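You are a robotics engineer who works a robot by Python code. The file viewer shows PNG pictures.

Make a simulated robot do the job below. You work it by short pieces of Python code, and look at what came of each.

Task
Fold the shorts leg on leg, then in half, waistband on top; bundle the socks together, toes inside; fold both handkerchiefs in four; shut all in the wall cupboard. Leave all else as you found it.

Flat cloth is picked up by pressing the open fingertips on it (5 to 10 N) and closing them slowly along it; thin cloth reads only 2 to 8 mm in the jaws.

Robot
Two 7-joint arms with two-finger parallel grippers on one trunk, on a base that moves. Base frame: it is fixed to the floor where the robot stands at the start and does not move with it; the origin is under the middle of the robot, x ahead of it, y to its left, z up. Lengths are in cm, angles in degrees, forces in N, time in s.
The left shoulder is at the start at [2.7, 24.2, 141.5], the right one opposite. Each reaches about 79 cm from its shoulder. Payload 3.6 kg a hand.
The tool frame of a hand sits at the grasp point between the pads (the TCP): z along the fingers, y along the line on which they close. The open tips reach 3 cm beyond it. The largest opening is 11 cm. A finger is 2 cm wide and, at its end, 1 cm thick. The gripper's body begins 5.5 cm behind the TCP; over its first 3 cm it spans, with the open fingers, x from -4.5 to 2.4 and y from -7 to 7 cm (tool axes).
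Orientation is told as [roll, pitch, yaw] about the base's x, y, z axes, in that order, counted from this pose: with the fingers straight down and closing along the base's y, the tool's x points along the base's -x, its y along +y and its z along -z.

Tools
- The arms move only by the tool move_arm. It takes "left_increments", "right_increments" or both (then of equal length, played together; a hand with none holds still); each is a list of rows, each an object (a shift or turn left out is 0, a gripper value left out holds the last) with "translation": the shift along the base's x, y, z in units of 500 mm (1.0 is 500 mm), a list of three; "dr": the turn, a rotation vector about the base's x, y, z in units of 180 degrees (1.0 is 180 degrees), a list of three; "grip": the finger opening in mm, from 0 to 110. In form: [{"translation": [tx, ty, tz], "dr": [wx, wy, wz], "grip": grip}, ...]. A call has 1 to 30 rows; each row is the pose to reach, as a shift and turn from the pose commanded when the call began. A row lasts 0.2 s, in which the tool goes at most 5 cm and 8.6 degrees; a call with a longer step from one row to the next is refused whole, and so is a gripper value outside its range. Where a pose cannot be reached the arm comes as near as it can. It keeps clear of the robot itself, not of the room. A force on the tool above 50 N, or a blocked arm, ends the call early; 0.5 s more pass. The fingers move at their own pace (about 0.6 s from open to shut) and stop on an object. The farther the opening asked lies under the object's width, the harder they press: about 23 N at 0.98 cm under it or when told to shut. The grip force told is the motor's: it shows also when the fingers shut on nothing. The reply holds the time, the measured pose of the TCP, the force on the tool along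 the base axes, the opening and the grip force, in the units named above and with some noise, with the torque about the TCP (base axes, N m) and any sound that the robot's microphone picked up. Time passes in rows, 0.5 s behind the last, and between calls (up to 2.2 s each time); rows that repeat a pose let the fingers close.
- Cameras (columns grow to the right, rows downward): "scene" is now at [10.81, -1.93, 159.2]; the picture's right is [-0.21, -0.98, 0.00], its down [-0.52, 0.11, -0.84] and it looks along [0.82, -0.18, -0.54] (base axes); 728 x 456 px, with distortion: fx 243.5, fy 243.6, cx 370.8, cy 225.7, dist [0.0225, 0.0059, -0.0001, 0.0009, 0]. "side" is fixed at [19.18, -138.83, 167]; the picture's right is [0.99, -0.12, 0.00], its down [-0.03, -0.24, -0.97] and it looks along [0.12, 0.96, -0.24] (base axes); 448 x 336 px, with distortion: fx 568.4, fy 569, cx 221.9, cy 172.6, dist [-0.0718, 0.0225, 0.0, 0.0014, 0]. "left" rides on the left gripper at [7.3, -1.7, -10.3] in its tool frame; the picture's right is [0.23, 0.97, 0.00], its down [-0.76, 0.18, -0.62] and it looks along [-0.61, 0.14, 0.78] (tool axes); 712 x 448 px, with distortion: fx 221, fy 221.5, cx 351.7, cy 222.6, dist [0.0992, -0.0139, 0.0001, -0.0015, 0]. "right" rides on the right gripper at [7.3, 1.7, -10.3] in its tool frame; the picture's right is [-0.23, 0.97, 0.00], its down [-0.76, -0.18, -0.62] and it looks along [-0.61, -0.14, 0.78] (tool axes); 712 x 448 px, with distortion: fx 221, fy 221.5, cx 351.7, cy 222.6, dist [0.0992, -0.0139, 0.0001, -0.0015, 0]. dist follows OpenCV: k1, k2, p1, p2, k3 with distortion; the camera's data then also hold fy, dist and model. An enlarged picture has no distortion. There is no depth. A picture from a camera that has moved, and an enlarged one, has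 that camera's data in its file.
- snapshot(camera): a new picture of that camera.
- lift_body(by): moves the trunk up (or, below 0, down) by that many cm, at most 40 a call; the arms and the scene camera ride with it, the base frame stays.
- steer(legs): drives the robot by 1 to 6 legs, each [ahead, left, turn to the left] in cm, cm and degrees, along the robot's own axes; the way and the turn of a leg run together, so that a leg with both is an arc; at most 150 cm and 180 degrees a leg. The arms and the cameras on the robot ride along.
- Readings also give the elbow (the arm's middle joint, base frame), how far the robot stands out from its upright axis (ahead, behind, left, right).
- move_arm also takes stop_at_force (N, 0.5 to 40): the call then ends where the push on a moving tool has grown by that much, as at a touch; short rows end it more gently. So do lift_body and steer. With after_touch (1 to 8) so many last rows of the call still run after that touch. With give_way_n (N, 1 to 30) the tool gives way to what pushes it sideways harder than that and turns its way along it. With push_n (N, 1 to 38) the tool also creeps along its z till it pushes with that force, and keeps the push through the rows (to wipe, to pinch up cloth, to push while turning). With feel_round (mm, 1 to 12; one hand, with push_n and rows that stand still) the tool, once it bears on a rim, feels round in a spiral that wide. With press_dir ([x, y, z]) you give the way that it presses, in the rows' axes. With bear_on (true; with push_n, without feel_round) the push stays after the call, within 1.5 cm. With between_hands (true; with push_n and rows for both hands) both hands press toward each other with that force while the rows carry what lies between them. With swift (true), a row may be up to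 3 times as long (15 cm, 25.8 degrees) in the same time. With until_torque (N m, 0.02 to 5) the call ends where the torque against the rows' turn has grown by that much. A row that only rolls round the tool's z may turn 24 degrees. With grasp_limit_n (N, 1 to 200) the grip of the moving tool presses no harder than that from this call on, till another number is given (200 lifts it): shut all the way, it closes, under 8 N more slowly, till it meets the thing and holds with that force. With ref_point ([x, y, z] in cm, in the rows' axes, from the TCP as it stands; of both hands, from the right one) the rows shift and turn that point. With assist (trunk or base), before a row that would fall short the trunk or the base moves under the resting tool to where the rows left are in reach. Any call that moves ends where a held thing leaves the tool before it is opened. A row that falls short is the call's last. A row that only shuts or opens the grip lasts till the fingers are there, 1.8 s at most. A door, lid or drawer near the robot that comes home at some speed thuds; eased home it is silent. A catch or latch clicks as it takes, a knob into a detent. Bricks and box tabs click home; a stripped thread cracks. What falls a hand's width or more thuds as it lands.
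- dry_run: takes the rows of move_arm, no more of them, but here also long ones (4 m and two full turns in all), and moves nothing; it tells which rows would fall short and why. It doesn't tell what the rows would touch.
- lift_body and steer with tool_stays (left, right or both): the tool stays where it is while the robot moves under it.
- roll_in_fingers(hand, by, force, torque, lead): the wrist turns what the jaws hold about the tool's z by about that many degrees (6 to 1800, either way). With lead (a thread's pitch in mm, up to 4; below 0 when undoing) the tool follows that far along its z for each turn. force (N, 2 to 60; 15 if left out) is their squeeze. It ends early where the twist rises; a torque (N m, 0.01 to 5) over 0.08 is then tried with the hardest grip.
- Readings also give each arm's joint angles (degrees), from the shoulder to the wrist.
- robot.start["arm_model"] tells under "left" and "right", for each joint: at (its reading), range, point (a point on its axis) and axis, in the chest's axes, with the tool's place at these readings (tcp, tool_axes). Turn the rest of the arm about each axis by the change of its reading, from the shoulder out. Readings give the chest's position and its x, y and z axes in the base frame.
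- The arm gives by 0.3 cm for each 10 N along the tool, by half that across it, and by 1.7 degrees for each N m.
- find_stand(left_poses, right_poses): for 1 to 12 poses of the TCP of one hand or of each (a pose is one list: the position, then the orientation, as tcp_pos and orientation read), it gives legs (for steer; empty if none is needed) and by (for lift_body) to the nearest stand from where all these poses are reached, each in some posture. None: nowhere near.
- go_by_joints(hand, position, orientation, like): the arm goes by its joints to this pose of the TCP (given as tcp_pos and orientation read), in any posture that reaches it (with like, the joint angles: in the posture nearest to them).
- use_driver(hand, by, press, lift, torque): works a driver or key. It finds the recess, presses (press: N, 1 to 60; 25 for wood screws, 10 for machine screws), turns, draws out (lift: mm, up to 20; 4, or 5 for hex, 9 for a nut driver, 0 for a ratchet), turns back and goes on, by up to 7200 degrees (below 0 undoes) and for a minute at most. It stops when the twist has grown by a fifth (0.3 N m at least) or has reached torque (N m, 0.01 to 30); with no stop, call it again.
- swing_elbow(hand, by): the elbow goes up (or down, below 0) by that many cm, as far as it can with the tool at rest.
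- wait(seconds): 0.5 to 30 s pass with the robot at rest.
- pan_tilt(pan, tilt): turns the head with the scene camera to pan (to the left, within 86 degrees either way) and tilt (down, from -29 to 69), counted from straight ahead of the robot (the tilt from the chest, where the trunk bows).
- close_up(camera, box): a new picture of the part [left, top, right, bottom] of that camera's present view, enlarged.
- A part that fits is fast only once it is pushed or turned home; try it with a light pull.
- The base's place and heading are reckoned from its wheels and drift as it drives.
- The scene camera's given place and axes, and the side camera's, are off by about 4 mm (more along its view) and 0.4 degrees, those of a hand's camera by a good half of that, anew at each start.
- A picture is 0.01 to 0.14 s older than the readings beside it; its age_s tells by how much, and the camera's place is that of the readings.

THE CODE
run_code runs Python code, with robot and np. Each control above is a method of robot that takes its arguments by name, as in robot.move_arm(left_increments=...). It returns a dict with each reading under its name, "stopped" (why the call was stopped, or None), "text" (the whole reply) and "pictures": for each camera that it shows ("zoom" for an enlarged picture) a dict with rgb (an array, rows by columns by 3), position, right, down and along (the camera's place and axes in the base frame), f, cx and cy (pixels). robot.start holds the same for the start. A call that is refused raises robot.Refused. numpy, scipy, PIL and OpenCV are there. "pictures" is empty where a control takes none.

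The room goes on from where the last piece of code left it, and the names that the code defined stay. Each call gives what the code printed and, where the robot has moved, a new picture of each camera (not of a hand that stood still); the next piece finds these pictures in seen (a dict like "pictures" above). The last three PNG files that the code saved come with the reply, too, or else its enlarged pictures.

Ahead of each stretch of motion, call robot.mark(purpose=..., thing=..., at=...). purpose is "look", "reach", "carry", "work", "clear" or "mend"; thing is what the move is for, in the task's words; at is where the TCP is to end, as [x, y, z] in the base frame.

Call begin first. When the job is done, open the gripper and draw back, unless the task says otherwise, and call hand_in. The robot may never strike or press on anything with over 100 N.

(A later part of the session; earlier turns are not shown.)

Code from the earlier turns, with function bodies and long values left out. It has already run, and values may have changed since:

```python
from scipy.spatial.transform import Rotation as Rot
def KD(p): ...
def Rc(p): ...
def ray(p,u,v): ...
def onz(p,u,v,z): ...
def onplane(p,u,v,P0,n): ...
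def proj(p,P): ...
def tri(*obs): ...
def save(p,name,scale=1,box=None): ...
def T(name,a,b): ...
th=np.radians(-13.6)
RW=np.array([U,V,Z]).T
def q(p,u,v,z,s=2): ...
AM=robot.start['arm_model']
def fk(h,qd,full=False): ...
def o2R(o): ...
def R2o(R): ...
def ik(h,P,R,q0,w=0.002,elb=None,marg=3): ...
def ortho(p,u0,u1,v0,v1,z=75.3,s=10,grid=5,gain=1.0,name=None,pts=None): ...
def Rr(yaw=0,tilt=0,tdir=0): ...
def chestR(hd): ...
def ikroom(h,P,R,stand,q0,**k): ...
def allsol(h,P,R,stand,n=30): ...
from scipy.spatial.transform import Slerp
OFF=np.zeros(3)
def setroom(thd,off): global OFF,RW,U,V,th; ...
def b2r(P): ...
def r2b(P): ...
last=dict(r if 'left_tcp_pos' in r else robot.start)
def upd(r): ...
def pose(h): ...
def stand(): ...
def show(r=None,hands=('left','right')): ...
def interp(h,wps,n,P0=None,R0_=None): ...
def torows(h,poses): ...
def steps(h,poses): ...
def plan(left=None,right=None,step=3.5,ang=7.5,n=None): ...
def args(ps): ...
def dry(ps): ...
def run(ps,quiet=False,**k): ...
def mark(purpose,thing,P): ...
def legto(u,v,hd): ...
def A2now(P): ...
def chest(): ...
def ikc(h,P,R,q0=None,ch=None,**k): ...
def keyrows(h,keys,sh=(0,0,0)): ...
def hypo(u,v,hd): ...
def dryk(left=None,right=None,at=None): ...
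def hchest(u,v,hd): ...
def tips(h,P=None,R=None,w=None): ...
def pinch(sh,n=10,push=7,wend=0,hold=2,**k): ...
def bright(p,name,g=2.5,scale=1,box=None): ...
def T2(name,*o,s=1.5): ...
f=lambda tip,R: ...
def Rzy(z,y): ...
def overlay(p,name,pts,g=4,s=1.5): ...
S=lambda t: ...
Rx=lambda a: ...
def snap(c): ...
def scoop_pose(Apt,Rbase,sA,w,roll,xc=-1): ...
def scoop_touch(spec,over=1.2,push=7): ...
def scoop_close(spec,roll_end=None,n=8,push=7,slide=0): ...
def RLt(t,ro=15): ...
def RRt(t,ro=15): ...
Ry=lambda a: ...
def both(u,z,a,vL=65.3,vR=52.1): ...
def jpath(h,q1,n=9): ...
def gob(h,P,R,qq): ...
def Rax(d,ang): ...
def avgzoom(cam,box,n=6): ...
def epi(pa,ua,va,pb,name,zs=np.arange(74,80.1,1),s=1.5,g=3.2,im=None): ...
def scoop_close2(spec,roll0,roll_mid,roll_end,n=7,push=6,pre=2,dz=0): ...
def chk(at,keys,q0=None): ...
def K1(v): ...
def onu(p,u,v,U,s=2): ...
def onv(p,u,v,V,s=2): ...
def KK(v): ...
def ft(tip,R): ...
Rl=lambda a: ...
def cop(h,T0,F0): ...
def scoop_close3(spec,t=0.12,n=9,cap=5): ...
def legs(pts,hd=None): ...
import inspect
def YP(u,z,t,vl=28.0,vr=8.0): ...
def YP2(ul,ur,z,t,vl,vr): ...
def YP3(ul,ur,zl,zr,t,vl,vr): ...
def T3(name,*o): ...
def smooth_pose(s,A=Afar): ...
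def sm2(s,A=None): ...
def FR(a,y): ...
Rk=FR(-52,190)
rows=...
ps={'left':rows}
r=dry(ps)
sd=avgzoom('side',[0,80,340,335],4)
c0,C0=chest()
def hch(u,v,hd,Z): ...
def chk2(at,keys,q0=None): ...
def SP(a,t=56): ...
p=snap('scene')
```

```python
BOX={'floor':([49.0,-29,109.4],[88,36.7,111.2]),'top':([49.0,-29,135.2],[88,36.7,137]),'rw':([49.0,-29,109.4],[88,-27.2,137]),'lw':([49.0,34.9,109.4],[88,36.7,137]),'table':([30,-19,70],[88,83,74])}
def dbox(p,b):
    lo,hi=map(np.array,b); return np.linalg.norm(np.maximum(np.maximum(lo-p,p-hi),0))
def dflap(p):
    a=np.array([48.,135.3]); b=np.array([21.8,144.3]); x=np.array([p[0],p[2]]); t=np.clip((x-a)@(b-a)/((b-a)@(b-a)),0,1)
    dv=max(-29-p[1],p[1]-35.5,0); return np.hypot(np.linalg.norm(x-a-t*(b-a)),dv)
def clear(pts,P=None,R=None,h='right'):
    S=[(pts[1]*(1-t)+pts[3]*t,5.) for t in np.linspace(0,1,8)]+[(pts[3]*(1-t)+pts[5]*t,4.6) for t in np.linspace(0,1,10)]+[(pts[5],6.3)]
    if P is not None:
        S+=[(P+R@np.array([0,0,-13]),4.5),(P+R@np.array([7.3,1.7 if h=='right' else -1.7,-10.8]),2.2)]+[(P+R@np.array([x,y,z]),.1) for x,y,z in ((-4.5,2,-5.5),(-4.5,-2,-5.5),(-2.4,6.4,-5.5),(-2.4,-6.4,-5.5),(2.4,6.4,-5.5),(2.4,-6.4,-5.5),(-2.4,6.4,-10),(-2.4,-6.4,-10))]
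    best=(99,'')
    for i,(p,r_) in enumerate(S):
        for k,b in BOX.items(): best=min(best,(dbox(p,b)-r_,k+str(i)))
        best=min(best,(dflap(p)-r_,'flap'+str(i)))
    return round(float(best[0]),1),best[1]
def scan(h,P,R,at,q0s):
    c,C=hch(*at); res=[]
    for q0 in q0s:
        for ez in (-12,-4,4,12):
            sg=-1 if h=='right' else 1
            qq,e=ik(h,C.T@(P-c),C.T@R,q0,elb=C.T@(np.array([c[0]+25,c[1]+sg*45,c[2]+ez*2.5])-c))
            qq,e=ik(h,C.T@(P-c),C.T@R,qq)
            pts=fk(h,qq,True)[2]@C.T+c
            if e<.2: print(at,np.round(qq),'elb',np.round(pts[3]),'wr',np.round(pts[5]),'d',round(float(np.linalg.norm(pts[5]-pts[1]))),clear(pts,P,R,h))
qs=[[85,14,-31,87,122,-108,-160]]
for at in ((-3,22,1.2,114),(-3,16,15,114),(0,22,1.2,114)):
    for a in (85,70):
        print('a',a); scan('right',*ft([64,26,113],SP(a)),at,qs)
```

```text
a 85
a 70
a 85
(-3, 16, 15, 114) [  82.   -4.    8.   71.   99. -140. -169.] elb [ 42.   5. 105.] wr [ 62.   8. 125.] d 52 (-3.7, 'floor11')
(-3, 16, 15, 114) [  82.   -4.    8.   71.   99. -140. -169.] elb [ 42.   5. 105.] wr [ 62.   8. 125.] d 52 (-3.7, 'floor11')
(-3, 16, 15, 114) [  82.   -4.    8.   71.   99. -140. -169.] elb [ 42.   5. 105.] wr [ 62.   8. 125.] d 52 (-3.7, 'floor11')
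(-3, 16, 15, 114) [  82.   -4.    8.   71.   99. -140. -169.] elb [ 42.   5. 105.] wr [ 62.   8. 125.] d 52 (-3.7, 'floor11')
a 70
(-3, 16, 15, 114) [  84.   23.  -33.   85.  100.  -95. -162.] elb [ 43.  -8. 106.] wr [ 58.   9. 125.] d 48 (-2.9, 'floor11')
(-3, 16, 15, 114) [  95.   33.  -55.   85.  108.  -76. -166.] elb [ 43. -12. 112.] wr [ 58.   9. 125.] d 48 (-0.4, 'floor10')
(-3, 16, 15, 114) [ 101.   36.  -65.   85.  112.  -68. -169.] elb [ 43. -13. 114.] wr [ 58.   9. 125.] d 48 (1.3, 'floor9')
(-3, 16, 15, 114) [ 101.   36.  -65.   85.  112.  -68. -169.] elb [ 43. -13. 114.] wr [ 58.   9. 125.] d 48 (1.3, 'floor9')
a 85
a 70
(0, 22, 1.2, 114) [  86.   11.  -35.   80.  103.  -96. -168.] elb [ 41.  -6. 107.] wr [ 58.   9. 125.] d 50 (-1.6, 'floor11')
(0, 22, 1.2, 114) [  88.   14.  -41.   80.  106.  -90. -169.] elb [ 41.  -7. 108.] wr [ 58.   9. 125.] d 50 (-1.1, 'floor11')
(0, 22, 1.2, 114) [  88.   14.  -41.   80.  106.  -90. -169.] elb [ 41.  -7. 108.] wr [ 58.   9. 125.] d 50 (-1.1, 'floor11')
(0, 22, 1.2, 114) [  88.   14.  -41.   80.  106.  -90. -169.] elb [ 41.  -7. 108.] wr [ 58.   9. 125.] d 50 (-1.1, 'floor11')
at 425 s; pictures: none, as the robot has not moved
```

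```python
def headclear(at):
    c,C=hch(*at); hc=c+C@np.array([1.,0,19]); 
    d1=dflap(hc)-8.3; d2=np.hypot(hc[0]-22,hc[2]-146)-8.3; d3=np.hypot(hc[0]-24,hc[2]-150)-8.3
    return round(float(min(d1,d2,d3)),1)
def scan(h,P,R,at,q0s,ezs=(-25,-10,5)):
    c,C=hch(*at); seen_=[]
    for q0 in q0s:
        for ez in ezs:
            sg=-1 if h=='right' else 1
            qq,e=ik(h,C.T@(P-c),C.T@R,q0,elb=C.T@(np.array([c[0]+25,c[1]+sg*45,c[2]+ez])-c))
            qq,e=ik(h,C.T@(P-c),C.T@R,qq)
            pts=fk(h,qq,True)[2]@C.T+c
            if e<.2 and not any(np.abs(qq-s).max()<3 for s in seen_):
                seen_.append(qq); print('  ',np.round(qq),'elb',np.round(pts[3]),'wr',np.round(pts[5]),'d',round(float(np.linalg.norm(pts[5]-pts[1]))),clear(pts,P,R,h))
for at in ((0,22,1.2,126),(0,16,15,126),(-1,14,25,126),(2,16,15,134)):
    print(at,'head',headclear(at))
    for a in (85,70,55):
        print(' a',a); scan('right',*ft([64,26,113],SP(a,58)),at,[[70,14,-31,87,100,-100,-150]])
```

```text
(0, 22, 1.2, 126) head 5.5
 a 85
 a 70
 a 55
   [  68.   16.  -46.   86.   79.  -71. -165.] elb [ 35.  -8. 112.] wr [ 53.  11. 125.] d 48 (2.4, 'floor21')
   [  79.   23.  -65.   86.   83.  -56. -162.] elb [ 36. -11. 118.] wr [ 53.  11. 125.] d 48 (2.4, 'floor21')
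   [  98.   27.  -93.   86.   91.  -34. -161.] elb [ 36. -13. 126.] wr [ 53.  11. 125.] d 48 (2.4, 'floor21')
(0, 16, 15, 126) head 5.7
 a 85
 a 70
 a 55
   [  62.   26.  -41.   98.   71.  -75. -151.] elb [ 40. -11. 111.] wr [ 53.  11. 125.] d 44 (1.8, 'floor11')
   [  75.   35.  -61.   98.   73.  -60. -145.] elb [ 41. -14. 117.] wr [ 53.  11. 125.] d 44 (2.4, 'floor21')
   [  98.   40.  -93.   98.   72.  -40. -136.] elb [ 42. -16. 126.] wr [ 53.  11. 125.] d 44 (2.4, 'floor21')
(-1, 14, 25, 126) head 7.2
 a 85
 a 70
 a 55
   [  56.   36.  -32.  105.   70.  -78. -146.] elb [ 42. -11. 110.] wr [ 53.  11. 125.] d 41 (0.6, 'floor11')
   [  69.   46.  -54.  105.   71.  -63. -140.] elb [ 43. -15. 116.] wr [ 53.  11. 125.] d 41 (2.4, 'floor21')
   [  91.   52.  -84.  105.   69.  -47. -132.] elb [ 44. -17. 124.] wr [ 53.  11. 125.] d 41 (2.4, 'floor21')
(2, 16, 15, 134) head 8.9
 a 85
 a 70
 a 55
   [  51.   26.  -44.   94.   63.  -62. -158.] elb [ 37. -12. 116.] wr [ 53.  11. 125.] d 45 (2.4, 'floor21')
   [  65.   34.  -65.   94.   63.  -49. -148.] elb [ 40. -15. 122.] wr [ 53.  11. 125.] d 45 (2.4, 'floor21')
   [  86.   37.  -96.   94.   57.  -32. -132.] elb [ 42. -15. 130.] wr [ 53.  11. 125.] d 45 (2.0, 'flap7')
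at 425 s; pictures: none, as the robot has not moved
```

```python
def scan(h,P,R,at,q0s,ezs=(-20,-5)):
    c,C=hch(*at); seen_=[]
    for q0 in q0s:
        for ez in ezs:
            sg=-1 if h=='right' else 1
            qq,e=ik(h,C.T@(P-c),C.T@R,q0,elb=C.T@(np.array([c[0]+25,c[1]+sg*45,c[2]+ez])-c))
            qq,e=ik(h,C.T@(P-c),C.T@R,qq)
            pts=fk(h,qq,True)[2]@C.T+c
            if not any(np.abs(qq-s).max()<3 for s in seen_):
                seen_.append(qq); print('  ',np.round(qq),'e',round(float(e),1),'elb',np.round(pts[3]),'wr',np.round(pts[5]),'d',round(float(np.linalg.norm(pts[5]-pts[1]))),clear(pts,P,R,h))
for at in ((0,20,1.2,126),(1,14,20,128)):
    print(at,'head',headclear(at))
    print(' pick'); scan('right',*ft([39.5,16.5,75],SP(13,58)),at,[[40,38,-60,100,20,-60,-70],[40,38,-60,100,-140,60,110]])
    for a in (85,70):
        print(' a',a); scan('right',*ft([64,26,113],SP(a,58)),at,[[70,14,-50,80,80,-80,-160],[70,14,-50,80,-100,80,10]])
```

```text
(0, 20, 1.2, 126) head 5.5
 pick
   [  44.   22. -111.   95.   -6.  -89.  -44.] e 0.0 elb [ 24. -13. 101.] wr [21. 12. 87.] d 45 (1.6, 'table21')
   [  52.   18. -122.   95.    2.  -95.  -34.] e 0.0 elb [ 27. -11. 103.] wr [21. 12. 87.] d 45 (1.6, 'table21')
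   [ -21.  -20.   -7.   94. -161.   12.  -50.] e 1.9 elb [-5.  7. 99.] wr [21. 11. 85.] d 45 (1.6, 'table21')
 a 85
   [  66.  -20.   14.   73.  100. -154. -169.] e 7.7 elb [ 34.   7. 113.] wr [ 58.   5. 128.] d 52 (0.6, 'top18')
   [  81.   10.  -53.   52. -102.   80.  -77.] e 0.0 elb [ 38.  -6. 119.] wr [ 62.   7. 125.] d 56 (2.4, 'floor21')
   [ 88.  13. -72.  52. -80.  70. -77.] e 0.0 elb [ 38.  -8. 122.] wr [ 62.   7. 125.] d 56 (2.4, 'floor21')
 a 70
   [  74.   17.  -53.   84.   90.  -71. -169.] e 4.8 elb [ 36. -10. 115.] wr [ 53.  10. 126.] d 49 (2.4, 'floor21')
   [  76.   15.  -54.   72. -114.   67.  -46.] e 0.0 elb [ 36.  -9. 116.] wr [ 58.   8. 125.] d 52 (2.4, 'floor21')
   [ 87.  20. -75.  72. -92.  52. -42.] e 0.0 elb [ 37. -12. 121.] wr [ 58.   8. 125.] d 52 (2.4, 'floor21')
(1, 14, 20, 128) head 6.0
 pick
   [ 22.  24. -89.  92. -14. -94. -45.] e 0.0 elb [ 26. -13.  99.] wr [21. 12. 87.] d 46 (1.6, 'table21')
   [ 28.  24. -96.  92.  -8. -99. -38.] e 0.0 elb [ 28. -12. 100.] wr [21. 12. 87.] d 46 (1.6, 'table21')
   [  4.  20. -63.  92. -34. -76. -65.] e 0.0 elb [ 18. -14.  98.] wr [21. 12. 87.] d 46 (1.6, 'table21')
   [ 11.  22. -73.  92. -26. -83. -57.] e 0.0 elb [ 21. -14.  98.] wr [21. 12. 87.] d 46 (1.6, 'table21')
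 a 85
   [  60.  -18.   30.   86.   95. -161. -169.] e 3.9 elb [ 36.  10. 112.] wr [ 61.   6. 127.] d 48 (2.0, 'top18')
   [  67.   33.  -46.   80. -108.   71.  -56.] e 0.0 elb [ 43. -13. 116.] wr [ 62.   7. 125.] d 50 (2.4, 'floor9')
   [ 80.  40. -70.  80. -86.  55. -54.] e 0.0 elb [ 44. -15. 122.] wr [ 62.   7. 125.] d 50 (2.4, 'floor21')
 a 70
   [  74.   42.  -63.   95.   90.  -52. -169.] e 0.6 elb [ 44. -16. 120.] wr [ 57.   9. 125.] d 45 (2.4, 'floor21')
   [  63.   36.  -46.   93. -126.   64.  -27.] e 0.0 elb [ 42. -14. 115.] wr [ 58.   8. 125.] d 45 (2.1, 'floor10')
   [  80.   44.  -72.   93. -110.   45.  -16.] e 0.0 elb [ 44. -17. 122.] wr [ 58.   8. 125.] d 45 (2.4, 'floor21')
at 425 s; pictures: none, as the robot has not moved
```

```python
def path_eval(h,at,keys,q0,ez=-6,sub=3,verbose=False):
    c,C=hch(*at); qq=np.array(q0,float); worst=(99,''); emax=0; mg=99; rg=np.array(AM[h]['range']); Pp=None
    sg=-1 if h=='right' else 1
    for P,R in keys:
        seq=[(P,R)]
        if Pp is not None:
            sl=Slerp([0,1],Rot.from_matrix(np.array([Rp,R]))); seq=[(Pp*(1-t)+P*t,sl([t]).as_matrix()[0]) for t in np.arange(1,sub+1)/sub]
        for P_,R_ in seq:
            if ez is not None: qq,e=ik(h,C.T@(P_-c),C.T@R_,qq,elb=np.array([22,sg*40,ez]))
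            qq,e=ik(h,C.T@(P_-c),C.T@R_,qq)
            pts=fk(h,qq,True)[2]@C.T+c
            worst=min(worst,clear(pts,P_,R_,h)); emax=max(emax,e); mg=min(mg,np.min(np.minimum(qq-rg[:,0],rg[:,1]-qq)))
        Pp,Rp=P,R
        if verbose: print('  ',np.round(P),np.round(qq),'e',round(float(e),1),'elb',np.round(pts[3]),'wr',np.round(pts[5]),'d',round(float(np.linalg.norm(pts[5]-pts[1]))),clear(pts,P,R,h))
    return round(float(emax),1),round(float(mg)),worst,qq
for hd in (30,40,50):
  for bu in (-4,3):
    for bv in (0,10):
      for a in (75,85):
        at=(bu,bv,hd,128)
        keys=[ft([44,27,116],SP(a,58)),ft([63,26,113],SP(a,58)),ft([80,26,113],SP(a,58))]
        r_=path_eval('right',at,keys,[70,45,-50,110,80,-70,-130],sub=2)
        print(at,a,'head',headclear(at),r_[:3],np.round(r_[3]))
```

```text
(-4, 0, 30, 128) 75 head 11.5 (12.5, 3, (2.4, 'floor21')) [  94.   28.  -93.   57.   90.  -30. -169.]
(-4, 0, 30, 128) 85 head 11.5 (16.6, 3, (1.8, 'flap7')) [ 102.   29. -112.   63.   90.  -14. -169.]
(-4, 10, 30, 128) 75 head 11.5 (12.5, 3, (2.4, 'floor21')) [  94.   42.  -93.   69.   90.  -31. -169.]
(-4, 10, 30, 128) 85 head 11.5 (17.2, 3, (-2.0, 'top18')) [  75.    1.   39.   65.   91. -161. -169.]
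(3, 0, 30, 128) 75 head 4.5 (8.1, 3, (2.4, 'floor21')) [  91.   31.  -85.   65.   90.  -37. -169.]
(3, 0, 30, 128) 85 head 4.5 (12.4, 3, (2.2, 'rw7')) [  94.   33.  -93.   71.   90.  -32. -169.]
(3, 10, 30, 128) 75 head 4.5 (8.4, 3, (0.3, 'floor7')) [  83.   44.  -71.   78.   90.  -47. -169.]
(3, 10, 30, 128) 85 head 4.5 (11.7, 3, (-0.8, 'top18')) [  71.   -3.   38.   71.   92. -161. -169.]
(-4, 0, 40, 128) 75 head 12.2 (10.6, 3, (1.8, 'floor7')) [  92.   44.  -87.   65.   90.  -34. -169.]
(-4, 0, 40, 128) 85 head 12.2 (14.8, 3, (-1.2, 'flap7')) [ 109.   43. -125.   71.   90.   -6. -169.]
(-4, 10, 40, 128) 75 head 12.2 (11.1, 3, (-0.1, 'floor11')) [  84.   57.  -74.   76.   90.  -43. -169.]
(-4, 10, 40, 128) 85 head 12.2 (13.7, 3, (-1.2, 'top18')) [  72.   12.   42.   67.   94. -161. -169.]
(3, 0, 40, 128) 75 head 5.3 (6.3, 3, (0.5, 'floor7')) [  85.   47.  -76.   74.   90.  -42. -169.]
(3, 0, 40, 128) 85 head 5.3 (10.7, 3, (-0.6, 'floor7')) [  82.   47.  -69.   78.   90.  -48. -169.]
(3, 10, 40, 128) 75 head 5.3 (7.2, 3, (-4.5, 'floor7')) [  58.   49.  -29.   85.   90.  -72. -169.]
(3, 10, 40, 128) 85 head 5.3 (8.3, 3, (-4.0, 'floor11')) [  67.    8.   42.   74.   96. -161. -169.]
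(-4, 0, 50, 128) 75 head 13.1 (9.3, 3, (-1.2, 'floor7')) [  85.   60.  -77.   72.   90.  -39. -169.]
(-4, 0, 50, 128) 85 head 13.1 (13.7, 3, (-0.8, 'floor7')) [  81.   60.  -69.   76.   90.  -46. -169.]
(-4, 10, 50, 128) 75 head 13.1 (10.2, 3, (-1.3, 'floor7')) [  50.   44.    6.   78.   90. -101. -169.]
(-4, 10, 50, 128) 85 head 13.1 (10.6, 3, (-1.6, 'floor11')) [  67.   23.   46.   68.   99. -161. -169.]
(3, 0, 50, 128) 75 head 6.1 (5.2, 3, (-3.4, 'floor7')) [  71.   62.  -57.   82.   90.  -48. -169.]
(3, 0, 50, 128) 85 head 6.1 (9.3, 3, (-4.6, 'floor10')) [  56.   29.   11.   79.   90. -117. -169.]
(3, 10, 50, 128) 75 head 6.1 (7.7, 3, (-4.2, 'floor11')) [  64.   12.   52.   85.   91. -161. -169.]
(3, 10, 50, 128) 85 head 6.1 (5.4, 3, (-4.6, 'floor11')) [  62.   19.   47.   77.  101. -161. -169.]
at 425 s; pictures: none, as the robot has not moved
```

```python
def BP(yaw,t): return Rr(yaw,t,0)
for at in ((0,21,0,126),(-1,22,0,124)):
    print(at,'head',headclear(at))
    keys=[ft([40,36.8,74.5],BP(180,0)),ft([40,35,90],BP(200,8)),ft([42,30,103],BP(245,30)),ft([44.5,26,116],BP(270,52)),ft([60,26,115],BP(270,55)),ft([77,26,114],BP(270,56))]
    print(path_eval('left',at,keys,[60,20,-60,80,90,-110,-70],ez=None,verbose=True)[:3])
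    keys=[ft([40,16.5,74.5],BP(193,0)),ft([40,18,90],BP(210,8)),ft([42,23,103],BP(245,30)),ft([44.5,26,116],BP(270,50)),ft([60,27,114.5],BP(270,50))]
    print(path_eval('left',at,keys,[60,10,-60,70,90,-110,-70],ez=None,verbose=True)[:3])
```

```text
(0, 21, 0, 126) head 5.5
   [40. 37. 78.] [ 42.  32. -70.  94.  73. -96. -93.] e 0.0 elb [ 23.  59. 103.] wr [40. 37. 96.] d 45 (8.9, 'table21')
   [40. 35. 93.] [  56.   38.  -71.  120.   91. -119.  -46.] e 0.0 elb [ 27.  62. 109.] wr [ 37.  35. 112.] d 35 (5.0, 'floor20')
   [ 40.  30. 106.] [  77.   30.  -79.  134.   97. -135.   28.] e 0.0 elb [ 33.  58. 116.] wr [ 31.  30. 122.] d 29 (5.8, 'floor25')
   [ 42.  26. 118.] [ 102.   20.  -85.  135.  104. -143.   71.] e 0.0 elb [ 37.  53. 129.] wr [ 27.  26. 130.] d 28 (5.9, 'flap18')
   [ 58.  26. 117.] [  91.   22.  -80.  107.   68. -111.   25.] e 0.0 elb [ 36.  54. 123.] wr [ 42.  26. 128.] d 40 (-0.2, 'lw20')
   [ 75.  26. 116.] [ 93.   7. -81.  57.  56. -71. -10.] e 0.0 elb [ 38.  46. 124.] wr [ 59.  26. 126.] d 56 (-4.6, 'lw13')
(0.0, 8, (-4.6, 'lw13'))
   [40. 16. 78.] [ 47.  -1. -77.  69.  70. -99. -70.] e 0.0 elb [ 27.  42. 102.] wr [40. 17. 96.] d 53 (8.9, 'table21')
   [40. 18. 93.] [  59.    7.  -76.  100.   91. -127.  -22.] e 0.0 elb [ 32.  46. 107.] wr [ 37.  18. 112.] d 43 (5.2, 'floor20')
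   [ 40.  23. 106.] [  80.   16.  -82.  124.  100. -138.   36.] e 0.0 elb [ 36.  51. 117.] wr [ 31.  23. 122.] d 33 (5.8, 'floor25')
   [ 42.  26. 118.] [ 101.   21.  -84.  134.  106. -142.   69.] e 0.0 elb [ 37.  53. 128.] wr [ 28.  26. 130.] d 29 (5.2, 'flap18')
   [ 58.  27. 116.] [  89.   22.  -75.  106.   73. -113.   22.] e 0.0 elb [ 36.  54. 122.] wr [ 43.  27. 129.] d 41 (-1.3, 'lw20')
(0.0, 10, (-1.3, 'lw20'))
(-1, 22, 0, 124) head 5.7
   [40. 37. 78.] [  44.   31.  -69.   96.   76. -101.  -90.] e 0.0 elb [ 24.  60. 102.] wr [40. 37. 96.] d 44 (8.9, 'table21')
   [40. 35. 93.] [  61.   36.  -71.  121.   95. -122.  -42.] e 0.0 elb [ 28.  62. 108.] wr [ 37.  35. 112.] d 35 (5.0, 'floor20')
   [ 40.  30. 106.] [  84.   28.  -80.  132.  101. -133.   30.] e 0.0 elb [ 34.  58. 117.] wr [ 31.  30. 122.] d 30 (5.8, 'floor25')
   [ 42.  26. 118.] [ 108.   19.  -85.  132.  106. -139.   68.] e 0.0 elb [ 36.  54. 129.] wr [ 27.  26. 130.] d 30 (5.9, 'flap18')
   [ 58.  26. 117.] [  95.   20.  -80.  105.   71. -111.   25.] e 0.0 elb [ 36.  54. 123.] wr [ 42.  26. 128.] d 41 (-0.2, 'lw20')
   [ 75.  26. 116.] [ 97.   4. -81.  53.  58. -72. -12.] e 0.0 elb [ 37.  45. 123.] wr [ 59.  26. 126.] d 56 (-4.3, 'lw13')
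(0.0, 10, (-4.3, 'lw13'))
   [40. 16. 78.] [  50.   -2.  -76.   70.   72. -103.  -67.] e 0.0 elb [ 27.  42. 101.] wr [40. 17. 96.] d 53 (8.9, 'table21')
   [40. 18. 93.] [  64.    5.  -76.   99.   95. -129.  -20.] e 0.0 elb [ 32.  46. 107.] wr [ 37.  18. 112.] d 43 (5.2, 'floor20')
   [ 40.  23. 106.] [  86.   14.  -83.  123.  103. -136.   36.] e 0.0 elb [ 36.  51. 117.] wr [ 31.  23. 122.] d 34 (5.8, 'floor25')
   [ 42.  26. 118.] [ 107.   19.  -83.  131.  108. -139.   67.] e 0.0 elb [ 36.  54. 129.] wr [ 28.  26. 130.] d 30 (5.2, 'flap18')
   [ 58.  27. 116.] [  93.   20.  -75.  103.   76. -114.   22.] e 0.0 elb [ 36.  54. 122.] wr [ 43.  27. 129.] d 42 (-1.3, 'lw20')
(0.0, 13, (-1.3, 'lw20'))
at 425 s; pictures: none, as the robot has not moved
```

```python
for at in ((0,33,0,126),(0,27,5,126),(0,38,5,126)):
    print(at,'head',headclear(at))
    keys=[ft([40,36.8,74.5],BP(180,0)),ft([40,35,90],BP(160,8)),ft([42,31,103],BP(115,30)),ft([45,26,116],BP(90,52)),ft([60,26,115],BP(90,55)),ft([77,26,114],BP(90,56))]
    print(path_eval('right',at,keys,[47,0,-70,70,70,-100,-70],ez=None,verbose=True)[:3])
    keys=[ft([40,16.5,74.5],BP(193,0)),ft([40,18,90],BP(165,8)),ft([42,23,103],BP(115,30)),ft([45,26,116],BP(90,50)),ft([60,27,114.5],BP(90,50))]
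    print(path_eval('right',at,keys,[45,20,-70,90,70,-100,-70],ez=None,verbose=True)[:3])
```

```text
(0, 33, 0, 126) head 5.5
   [40. 37. 78.] [  46.    0.  -75.   70.   69. -100.  -83.] e 0.0 elb [ 27.  12. 102.] wr [40. 37. 96.] d 53 (8.9, 'table21')
   [40. 35. 93.] [  58.    8.  -75.  102.   91. -129.  -32.] e 0.0 elb [ 31.   7. 107.] wr [ 37.  35. 112.] d 42 (4.6, 'floor20')
   [ 40.  31. 106.] [  79.   16.  -82.  124.  100. -139.   36.] e 0.0 elb [ 36.   3. 116.] wr [ 31.  31. 122.] d 33 (5.8, 'floor26')
   [ 43.  26. 118.] [  98.   25.  -82.  137.  103. -144.   68.] e 0.0 elb [ 36.  -2. 127.] wr [ 28.  26. 130.] d 27 (5.7, 'flap18')
   [ 58.  26. 117.] [  88.   25.  -76.  110.   67. -112.   23.] e 0.0 elb [ 36.  -2. 122.] wr [ 42.  26. 128.] d 39 (2.9, 'flap18')
   [ 75.  26. 116.] [ 92.  10. -78.  60.  55. -72. -12.] e 0.0 elb [ 38.   6. 123.] wr [ 59.  26. 126.] d 55 (2.1, 'floor23')
(0.0, 7, (1.8, 'flap18'))
   [40. 16. 78.] [  43.   34.  -72.   94.   74.  -94. -106.] e 0.0 elb [ 24.  -6. 104.] wr [40. 16. 96.] d 45 (8.9, 'table21')
   [40. 18. 93.] [  57.   40.  -72.  121.   90. -117.  -53.] e 0.0 elb [ 27.  -9. 110.] wr [ 37.  18. 112.] d 35 (4.3, 'floor20')
   [ 40.  23. 106.] [  77.   32.  -79.  135.   96. -133.   26.] e 0.0 elb [ 33.  -5. 117.] wr [ 31.  23. 122.] d 28 (5.8, 'floor26')
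   [ 43.  26. 118.] [ 100.   25.  -82.  136.  103. -140.   65.] e 0.0 elb [ 36.  -2. 128.] wr [ 28.  26. 130.] d 28 (5.0, 'flap18')
   [ 58.  27. 116.] [  89.   22.  -75.  106.   73. -113.   22.] e 0.0 elb [ 36.  -0. 122.] wr [ 43.  27. 129.] d 41 (1.6, 'flap18')
(0.0, 7, (1.6, 'flap18'))
(0, 27, 5, 126) head 5.5
   [40. 37. 78.] [ 47.  -5. -75.  63.  68. -99. -80.] e 0.0 elb [ 29.  11. 103.] wr [40. 37. 96.] d 54 (8.9, 'table21')
   [40. 35. 93.] [  58.    3.  -74.   96.   90. -131.  -28.] e 0.0 elb [ 33.   7. 106.] wr [ 37.  35. 112.] d 45 (4.6, 'floor20')
   [ 40.  31. 106.] [  82.   10.  -84.  119.  103. -141.   44.] e 0.0 elb [ 39.   3. 118.] wr [ 31.  31. 122.] d 36 (5.8, 'floor26')
   [ 43.  26. 118.] [ 106.   18.  -89.  132.  109. -144.   79.] e 0.0 elb [ 39.  -0. 131.] wr [ 28.  26. 130.] d 30 (2.3, 'flap7')
   [ 58.  26. 117.] [  93.   21.  -82.  107.   72. -116.   33.] e 0.0 elb [ 39.  -3. 124.] wr [ 42.  26. 128.] d 40 (2.9, 'flap18')
   [ 75.  26. 116.] [ 94.   9. -83.  60.  56. -76.  -4.] e 0.0 elb [ 40.   4. 124.] wr [ 59.  26. 126.] d 55 (2.1, 'floor23')
(0.0, 12, (1.8, 'flap18'))
   [40. 16. 78.] [ 43.  31. -73.  95.  73. -97. -97.] e 0.0 elb [ 27.  -8. 103.] wr [40. 16. 96.] d 45 (8.9, 'table21')
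   [40. 18. 93.] [  58.   35.  -74.  121.   91. -121.  -41.] e 0.0 elb [ 31. -10. 109.] wr [ 37.  18. 112.] d 35 (4.3, 'floor20')
   [ 40.  23. 106.] [  83.   26.  -85.  132.  101. -136.   39.] e 0.0 elb [ 38.  -5. 119.] wr [ 31.  23. 122.] d 30 (5.8, 'floor26')
   [ 43.  26. 118.] [ 108.   18.  -89.  131.  109. -140.   75.] e 0.0 elb [ 39.  -1. 131.] wr [ 28.  26. 130.] d 30 (1.7, 'flap7')
   [ 58.  27. 116.] [  94.   19.  -80.  103.   77. -116.   31.] e 0.0 elb [ 40.  -1. 124.] wr [ 43.  27. 129.] d 42 (1.6, 'flap18')
(0.0, 11, (1.6, 'flap18'))
(0, 38, 5, 126) head 5.7
   [40. 37. 78.] [  44.   15.  -73.   85.   71. -102.  -79.] e 0.0 elb [ 28.  11. 101.] wr [40. 37. 96.] d 48 (8.9, 'table21')
   [40. 35. 93.] [  57.   24.  -74.  114.   93. -127.  -30.] e 0.0 elb [ 33.   7. 107.] wr [ 37.  35. 112.] d 38 (4.6, 'floor20')
   [ 40.  31. 106.] [  78.   32.  -80.  136.  101. -138.   37.] e 0.0 elb [ 36.   3. 117.] wr [ 31.  31. 122.] d 28 (5.8, 'floor26')
   [ 43.  26. 118.] [  86.   36.  -67.  141.  115. -161.   70.] e 2.7 elb [ 37.   1. 122.] wr [ 30.  28. 130.] d 26 (4.1, 'flap18')
   [ 58.  26. 117.] [  71.   35.  -55.  120.   66. -121.   14.] e 0.0 elb [ 35.   1. 115.] wr [ 42.  26. 128.] d 35 (2.9, 'flap18')
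   [ 75.  26. 116.] [ 80.  23. -59.  74.  49. -82. -17.] e 0.0 elb [ 38.   7. 118.] wr [ 59.  26. 126.] d 51 (2.1, 'floor23')
(2.7, 3, (1.8, 'flap18'))
   [40. 16. 78.] [  39.   47.  -69.  100.   74.  -87. -110.] e 0.0 elb [ 24.  -5. 107.] wr [40. 16. 96.] d 43 (8.9, 'table21')
   [40. 18. 93.] [  51.   56.  -66.  128.   88. -108.  -59.] e 0.0 elb [ 25.  -8. 112.] wr [ 37.  18. 112.] d 32 (4.3, 'floor20')
   [ 40.  23. 106.] [  64.   46.  -64.  141.   97. -137.   20.] e 1.3 elb [ 31.  -4. 114.] wr [ 32.  24. 122.] d 26 (5.8, 'floor26')
   [ 43.  26. 118.] [  86.   36.  -66.  141.  118. -161.   70.] e 2.2 elb [ 36.   1. 122.] wr [ 30.  27. 131.] d 26 (3.6, 'flap18')
   [ 58.  27. 116.] [  67.   29.  -48.  116.   71. -129.   13.] e 0.0 elb [ 35.   4. 113.] wr [ 43.  27. 129.] d 37 (1.6, 'flap18')
(2.5, 3, (1.6, 'flap18'))
at 425 s; pictures: none, as the robot has not moved
```

```python
mark('reach','green handkerchief',[40,36.8,78])
r=upd(robot.lift_body(by=21,tool_stays='both')); show(r)
print(chest(), headclear((0,31,1.2,stand()[3])))
c,C=chest(); print('model',hch(*stand()))
p=snap('scene'); print(b2r(p['position']))
sd=snap('side'); bright(sd,'sd.png',1.2,2)
```

```text
left P [36.3  36.21 89.64] z [ 0.03 -0.43 -0.9 ] y [ 0.08 -0.9   0.43] w 4.2 gf 0.1 F [-0.02  0.1   0.1 ] 
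   q [40.8, 35.1, -33.3, 79.3, 101.4, -103.8, -123.7] elb [  7.62  51.43 105.91]
right P [ 36.17 -17.    88.38] z [ 0.58 -0.   -0.82] y [ 0. -1.  0.] w 4.03 gf 0.0 F [-0.22  0.05  0.1 ] 
   q [31.2, 49.6, -49.6, 107.6, 44.9, -75.3, -106.3] elb [  3.56 -35.97 107.21]
stand [-14.05  10.65   1.2  126.15] t 428.4
(array([-10.79,  10.19, 126.15]), array([[ 1.  , -0.02,  0.09],
       [ 0.02,  1.  ,  0.  ],
       [-0.09,  0.  ,  1.  ]])) 5.5
model (array([ -9.46,  10.74, 126.15]), array([[ 0.99, -0.02,  0.13],
       [ 0.02,  1.  ,  0.  ],
       [-0.13,  0.  ,  0.99]]))
[ -1.08  10.42 141.14]
at 428 s; pictures: scene, side, sd.png
```

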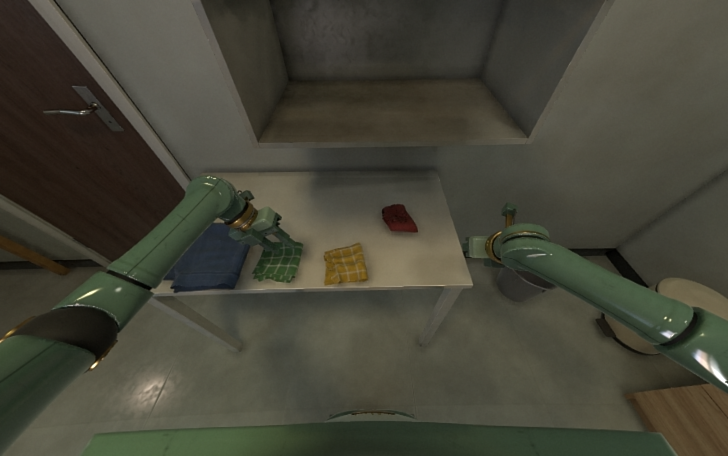

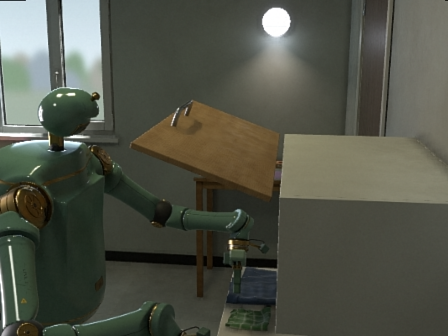

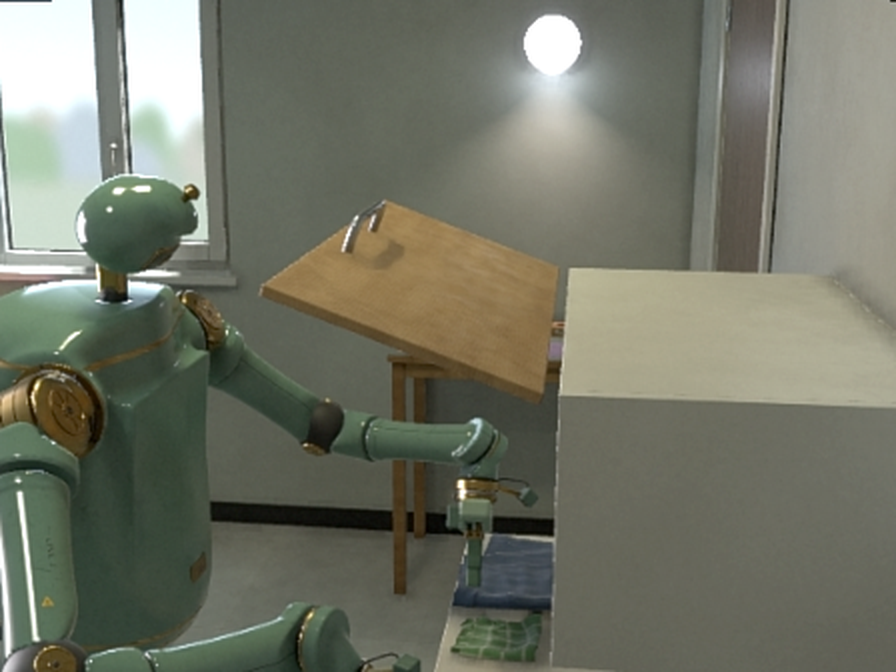

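```python
def hch(u,v,hd,Z):
    th_=float(np.interp(Z,[105.1,126.15,135.3,200],[17.15,5.2,0,0])); a=np.radians(hd)
    off=10.75*np.sin(np.radians(th_))/np.sin(np.radians(17.15))
    C=Rot.from_euler('z',hd,degrees=True).as_matrix()@Rot.from_euler('y',th_,degrees=True).as_matrix()
    return np.array([u+off*np.cos(a)+.5*np.sin(a),v+off*np.sin(a)-.5*np.cos(a),Z]),C
pm=dict(snap('scene')); pm['rgb']=np.mean([np.asarray(snap('scene')['rgb']).astype(float) for _ in range(6)],0)
bright(pm,'c.png',1.6,3,box=(180,0,620,170))
```

```text
at 428 s; pictures: c.png
```

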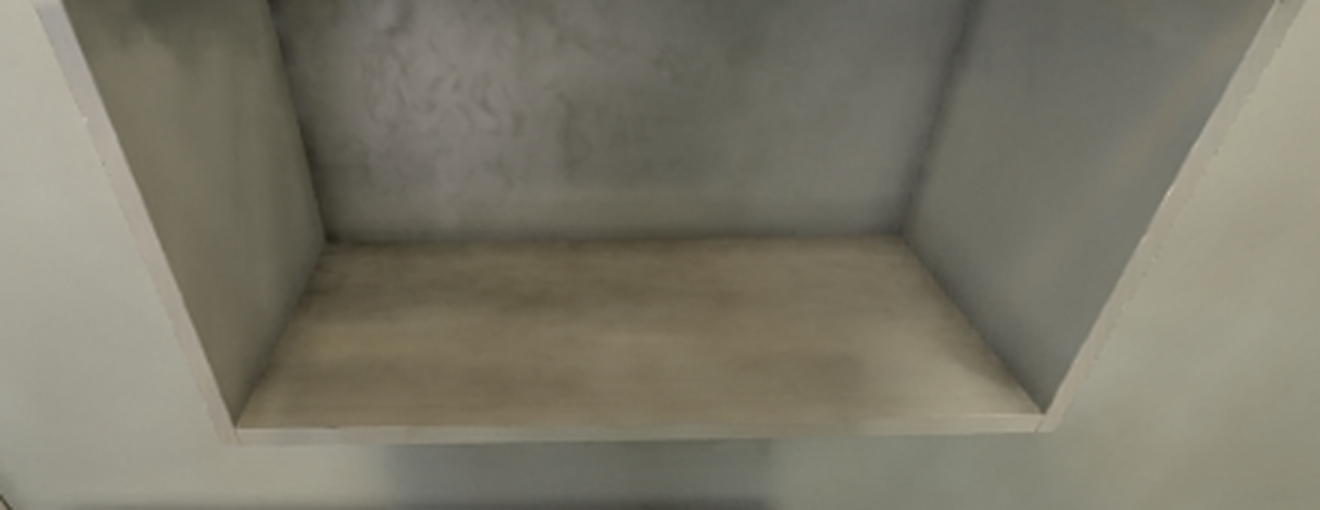

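```python
def cp(x,y): return (180+(x+.5)/3-.5,(y+.5)/3-.5)
def raytri(rs):
    A=np.zeros((3,3));b=np.zeros(3)
    for o,d in rs:
        d=d/np.linalg.norm(d); M=np.eye(3)-np.outer(d,d); A+=M; b+=M@o
    X=np.linalg.solve(A,b); return X,[round(float(np.linalg.norm(np.cross(X-o,d/np.linalg.norm(d)))),2) for o,d in rs]
o1=np.array([8.49,10.65,119.48]); o2=b2r(pm['position'])
for n_,(x,y),P1 in (('FL',(236,428),[44.68,34.2,111.2]),('FR',(1043,414),[47.81,-21.15,111.2])):
    P2=b2r(onz(pm,*cp(x,y),111.2)); print(n_,P2,raytri([(o1,np.array(P1)-o1),(o2,P2-o2)]))
for z in (110.2,110.7,111.2):
    print(z,[np.round(b2r(onz(pm,*cp(x,y),z)),1) for x,y in ((236,428),(1043,414),(329,243),(901,236))])
```

```text
FL [ 47.69  36.57 111.2 ] (array([ 49.68,  37.55, 110.03]), [0.08, 0.08])
FR [ 50.68 -23.72 111.2 ] (array([ 52.33, -24.8 , 110.25]), [0.0, 0.0])
110.2 [array([ 49.3,  37.4, 110.2]), array([ 52.4, -24.9, 110.2]), array([ 85.6,  38.8, 110.2]), array([ 88.4, -23.2, 110.2])]
110.7 [array([ 48.5,  37. , 110.7]), array([ 51.5, -24.3, 110.7]), array([ 84.2,  38.3, 110.7]), array([ 87. , -22.7, 110.7])]
111.2 [array([ 47.7,  36.6, 111.2]), array([ 50.7, -23.7, 111.2]), array([ 82.8,  37.8, 111.2]), array([ 85.5, -22.2, 111.2])]
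at 428 s; pictures: none, as the robot has not moved
```

```python
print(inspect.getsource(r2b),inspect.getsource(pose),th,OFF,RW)
midb=r2b([50.9,6.3,110.3])
th=th+np.radians(2.75); RW=Rot.from_euler('z',th).as_matrix()
OFF=np.zeros(3); OFF=np.array([49.7,3.8,110.3])-midb@RW
print(th,OFF,stand(),pose('left')[0],pose('right')[0])
print([np.round(b2r(onz(pm,*cp(x,y),110.25)),1) for x,y in ((236,428),(1043,414),(329,243),(901,236))])
ortho(pm,25,70,-22,85,z=74.5,s=11,gain=1.3,name='o.png')
```

```text
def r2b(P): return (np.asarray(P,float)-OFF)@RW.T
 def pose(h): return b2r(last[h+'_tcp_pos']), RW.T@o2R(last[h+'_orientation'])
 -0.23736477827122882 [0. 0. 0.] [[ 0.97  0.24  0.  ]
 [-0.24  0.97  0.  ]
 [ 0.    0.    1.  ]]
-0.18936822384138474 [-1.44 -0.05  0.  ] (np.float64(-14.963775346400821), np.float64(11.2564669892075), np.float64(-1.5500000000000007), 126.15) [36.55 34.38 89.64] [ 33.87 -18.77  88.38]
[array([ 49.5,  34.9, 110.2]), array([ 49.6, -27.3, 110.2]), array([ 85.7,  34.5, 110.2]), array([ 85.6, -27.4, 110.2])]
at 428 s; pictures: o.png
```

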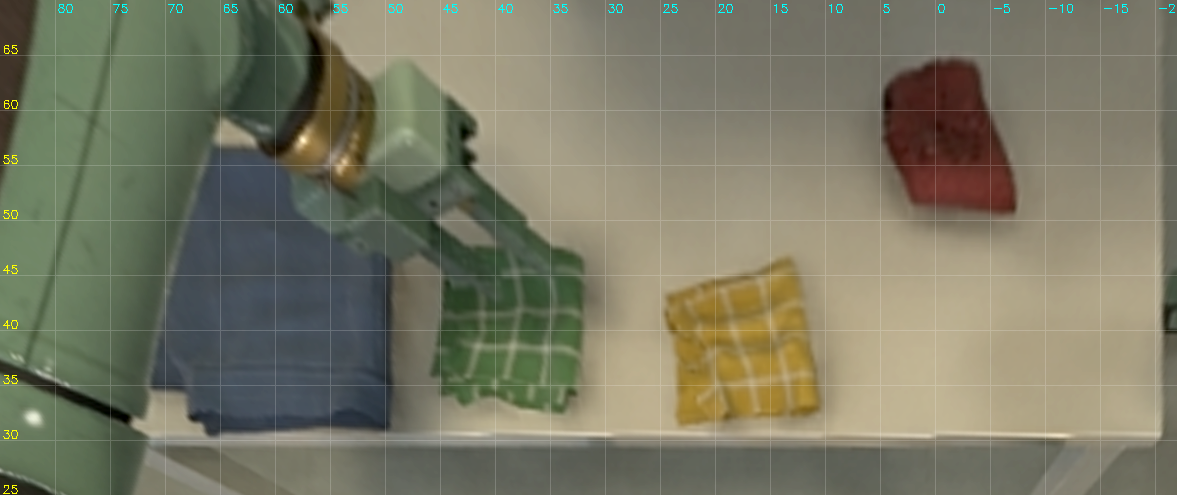

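```python
BOX={'floor':([49.4,-29,108.8],[88,36.7,111.0]),'top':([49.4,-29,134.6],[88,36.7,137]),'rw':([49.4,-29,109],[88,-27.3,137]),'lw':([49.4,34.8,109],[88,36.7,137]),'table':([30.3,-21,70],[88,83,74])}
at=(1.3,29,0,126.15)
keys=[ft([39.7,35,74.5],BP(180,0)),ft([40,34,90],BP(160,8)),ft([42,30,103],BP(115,30)),ft([45,26,116],BP(90,52)),ft([60,26,115],BP(90,55)),ft([76,26,113.5],BP(90,56))]
print(path_eval('right',at,keys,[47,0,-70,70,70,-100,-70],ez=None,verbose=True)[:3],headclear(at))
lg=legto(1.3,29,0); print(lg)
r=upd(robot.steer(legs=[lg])); show(r)
pm=dict(snap('scene')); pm['rgb']=np.mean([np.asarray(snap('scene')['rgb']).astype(float) for _ in range(4)],0)
ortho(pm,25,70,-10,85,z=74.5,s=12,gain=1.3,name='o.png')
bright(pm,'c.png',1.5,2)
```

```text
[40. 35. 78.] [ 45.  -5. -76.  64.  68. -99. -83.] e 0.0 elb [ 27.  10. 103.] wr [40. 35. 96.] d 54 (8.9, 'table21')
   [40. 34. 93.] [  56.    2.  -75.   95.   89. -129.  -33.] e 0.0 elb [ 31.   6. 107.] wr [ 37.  34. 112.] d 45 (4.4, 'floor20')
   [ 40.  30. 106.] [  76.    9.  -82.  119.  100. -141.   37.] e 0.0 elb [ 36.   2. 116.] wr [ 31.  30. 122.] d 36 (6.3, 'floor26')
   [ 43.  26. 118.] [  98.   16.  -85.  131.  104. -145.   72.] e 0.0 elb [ 37.  -1. 128.] wr [ 28.  26. 130.] d 30 (5.5, 'flap7')
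   [ 58.  26. 117.] [  88.   17.  -79.  104.   68. -113.   27.] e 0.0 elb [ 37.  -2. 123.] wr [ 42.  26. 128.] d 42 (2.9, 'flap18')
   [ 74.  26. 115.] [ 91.   4. -81.  57.  55. -73.  -7.] e 0.0 elb [ 38.   5. 124.] wr [ 58.  26. 126.] d 56 (1.8, 'floor23')
(0.0, 13, (1.6, 'top18')) 6.2
[16.022779075534448, 17.962439605869548, 1.5500000000000007]
left P [52.3  53.55 89.75] z [ 0.02 -0.43 -0.9 ] y [ 0.06 -0.9   0.43] w 4.2 gf 0.1 F [ 0.04  0.31 -0.1 ] 
   q [40.8, 35.2, -33.3, 79.5, 101.5, -103.8, -123.6] elb [ 23.92  69.48 105.98]
right P [50.97  0.3  88.47] z [ 0.58 -0.01 -0.82] y [-0.02 -1.    0.  ] w 4.03 gf 0.0 F [-0.34 -0.37 -0.3 ] 
   q [31.3, 49.7, -49.5, 107.7, 45.0, -75.5, -106.2] elb [ 17.98 -17.91 107.2 ]
stand [  1.09  28.29  -0.05 126.14] t 430.9
at 431 s; pictures: scene, right, left, side, o.png, c.png
```

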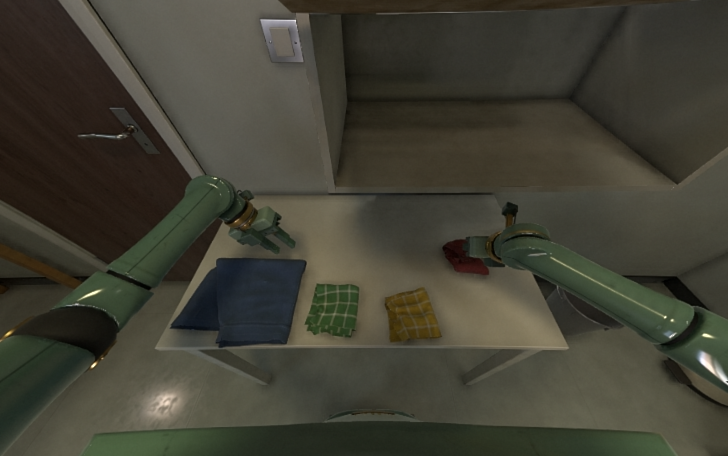

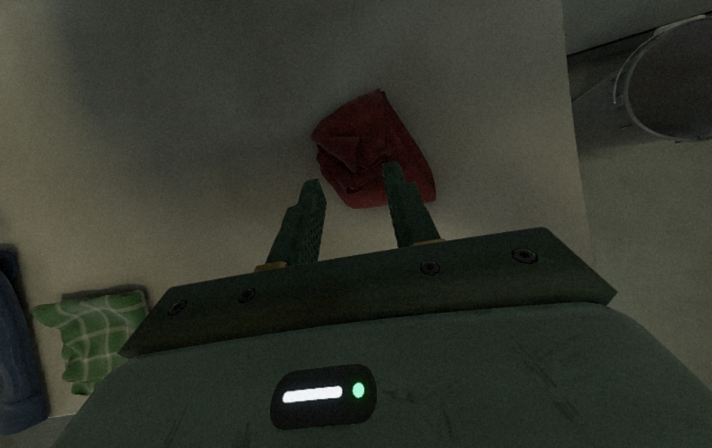

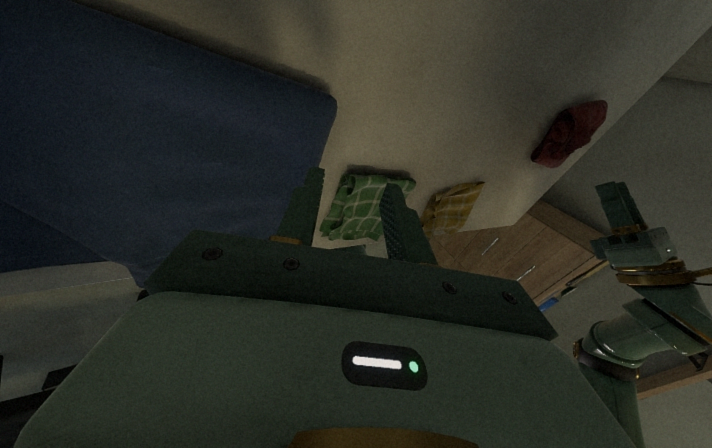

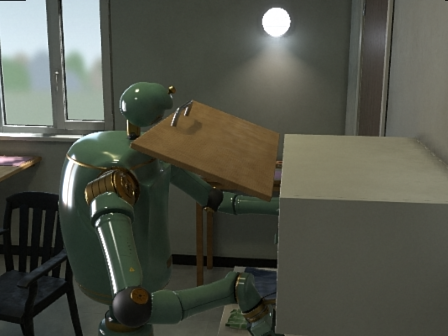

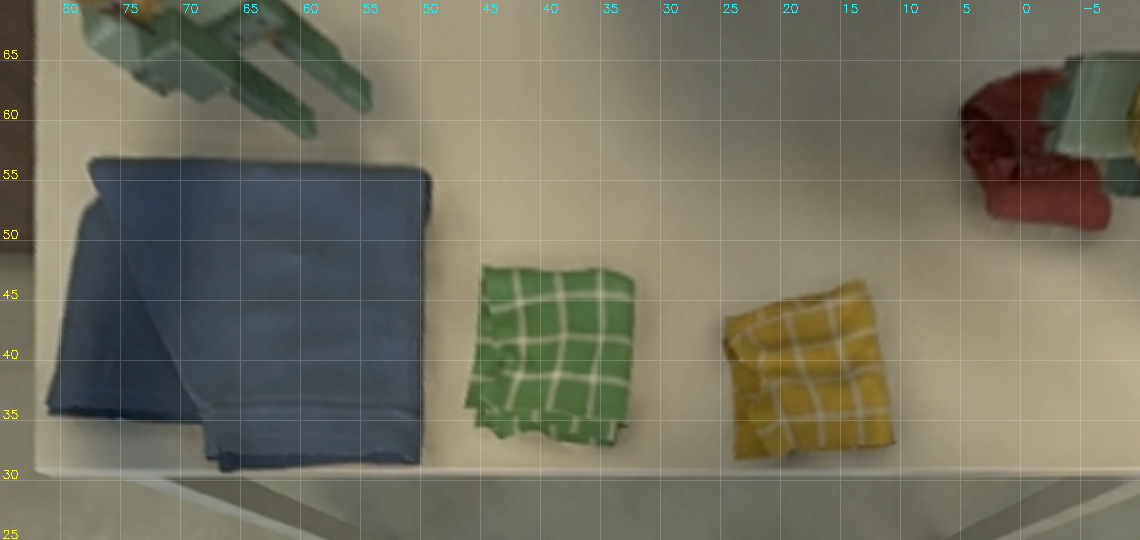

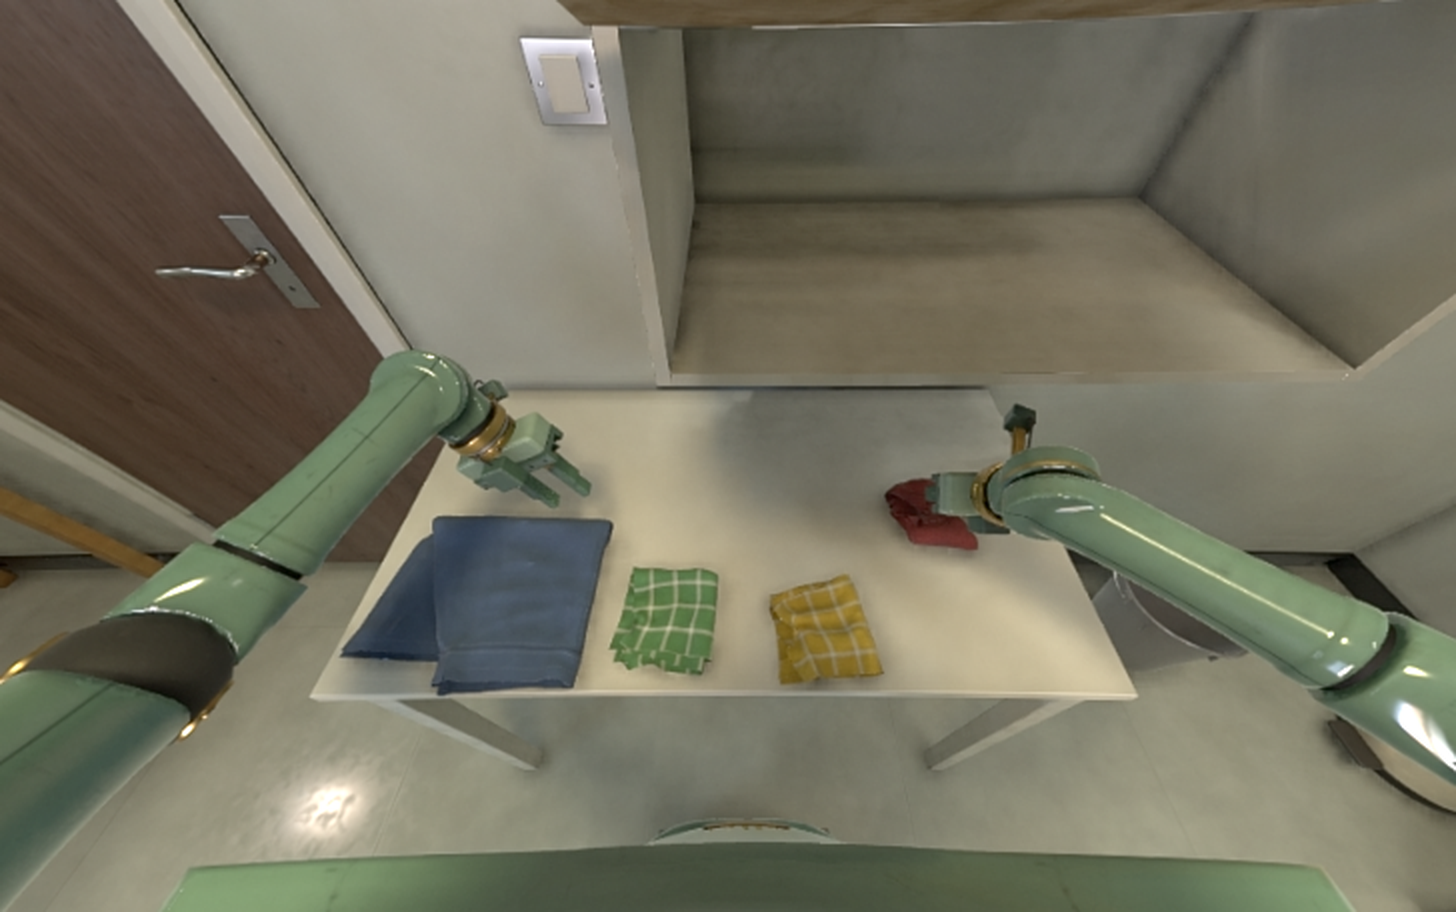

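```python
spec={'right':(np.array([40.2,35.5,74.1]),Rr(178),-1,4.8,2.3,0)}
Pg,Rg=scoop_pose(*spec['right'])
Pn,Rn=pose('right')
ps=plan(right=[(.55,)+ft([44,21,84.5],BP(179,12))+(48,),(1,Pg+[0,0,4.5],Rg,48)],step=4,ang=7)
r=dry(ps)
if 'every row' in r['text']:
    mark('reach','green handkerchief',Pg)
    run(ps)
    T0=np.array(last['right_torque'])@RW; F0=np.array(last['right_ft_force'])@RW
    pr=snap('right'); ortho(pr,28,53,22,52,z=75,s=24,gain=2.2,name='o.png')
    bright(avgzoom('scene',[285,255,385,350],4),'z.png',1.3,1.3)
    bright(avgzoom('left',[300,150,430,255],5),'zl.png',2.3,1.3)
```

```text
DRY 12 every row is in reach
  > right joints allow a turn about the tool's z of: [100.0, -100.0]
right P [40.15 33.   81.53] z [ 0.01  0.04 -1.  ] y [-0.04 -1.   -0.04] w 4.83 gf 0.1 F [-0.15  0.28 -0.1 ] 
   q [39.1, -0.7, -63.7, 77.9, 67.5, -112.7, -78.9] elb [ 25.11   7.48 100.89]
stand [  1.08  28.3   -0.05 126.13] t 433.9
at 434 s; pictures: scene, right, side, o.png, z.png, zl.png
```

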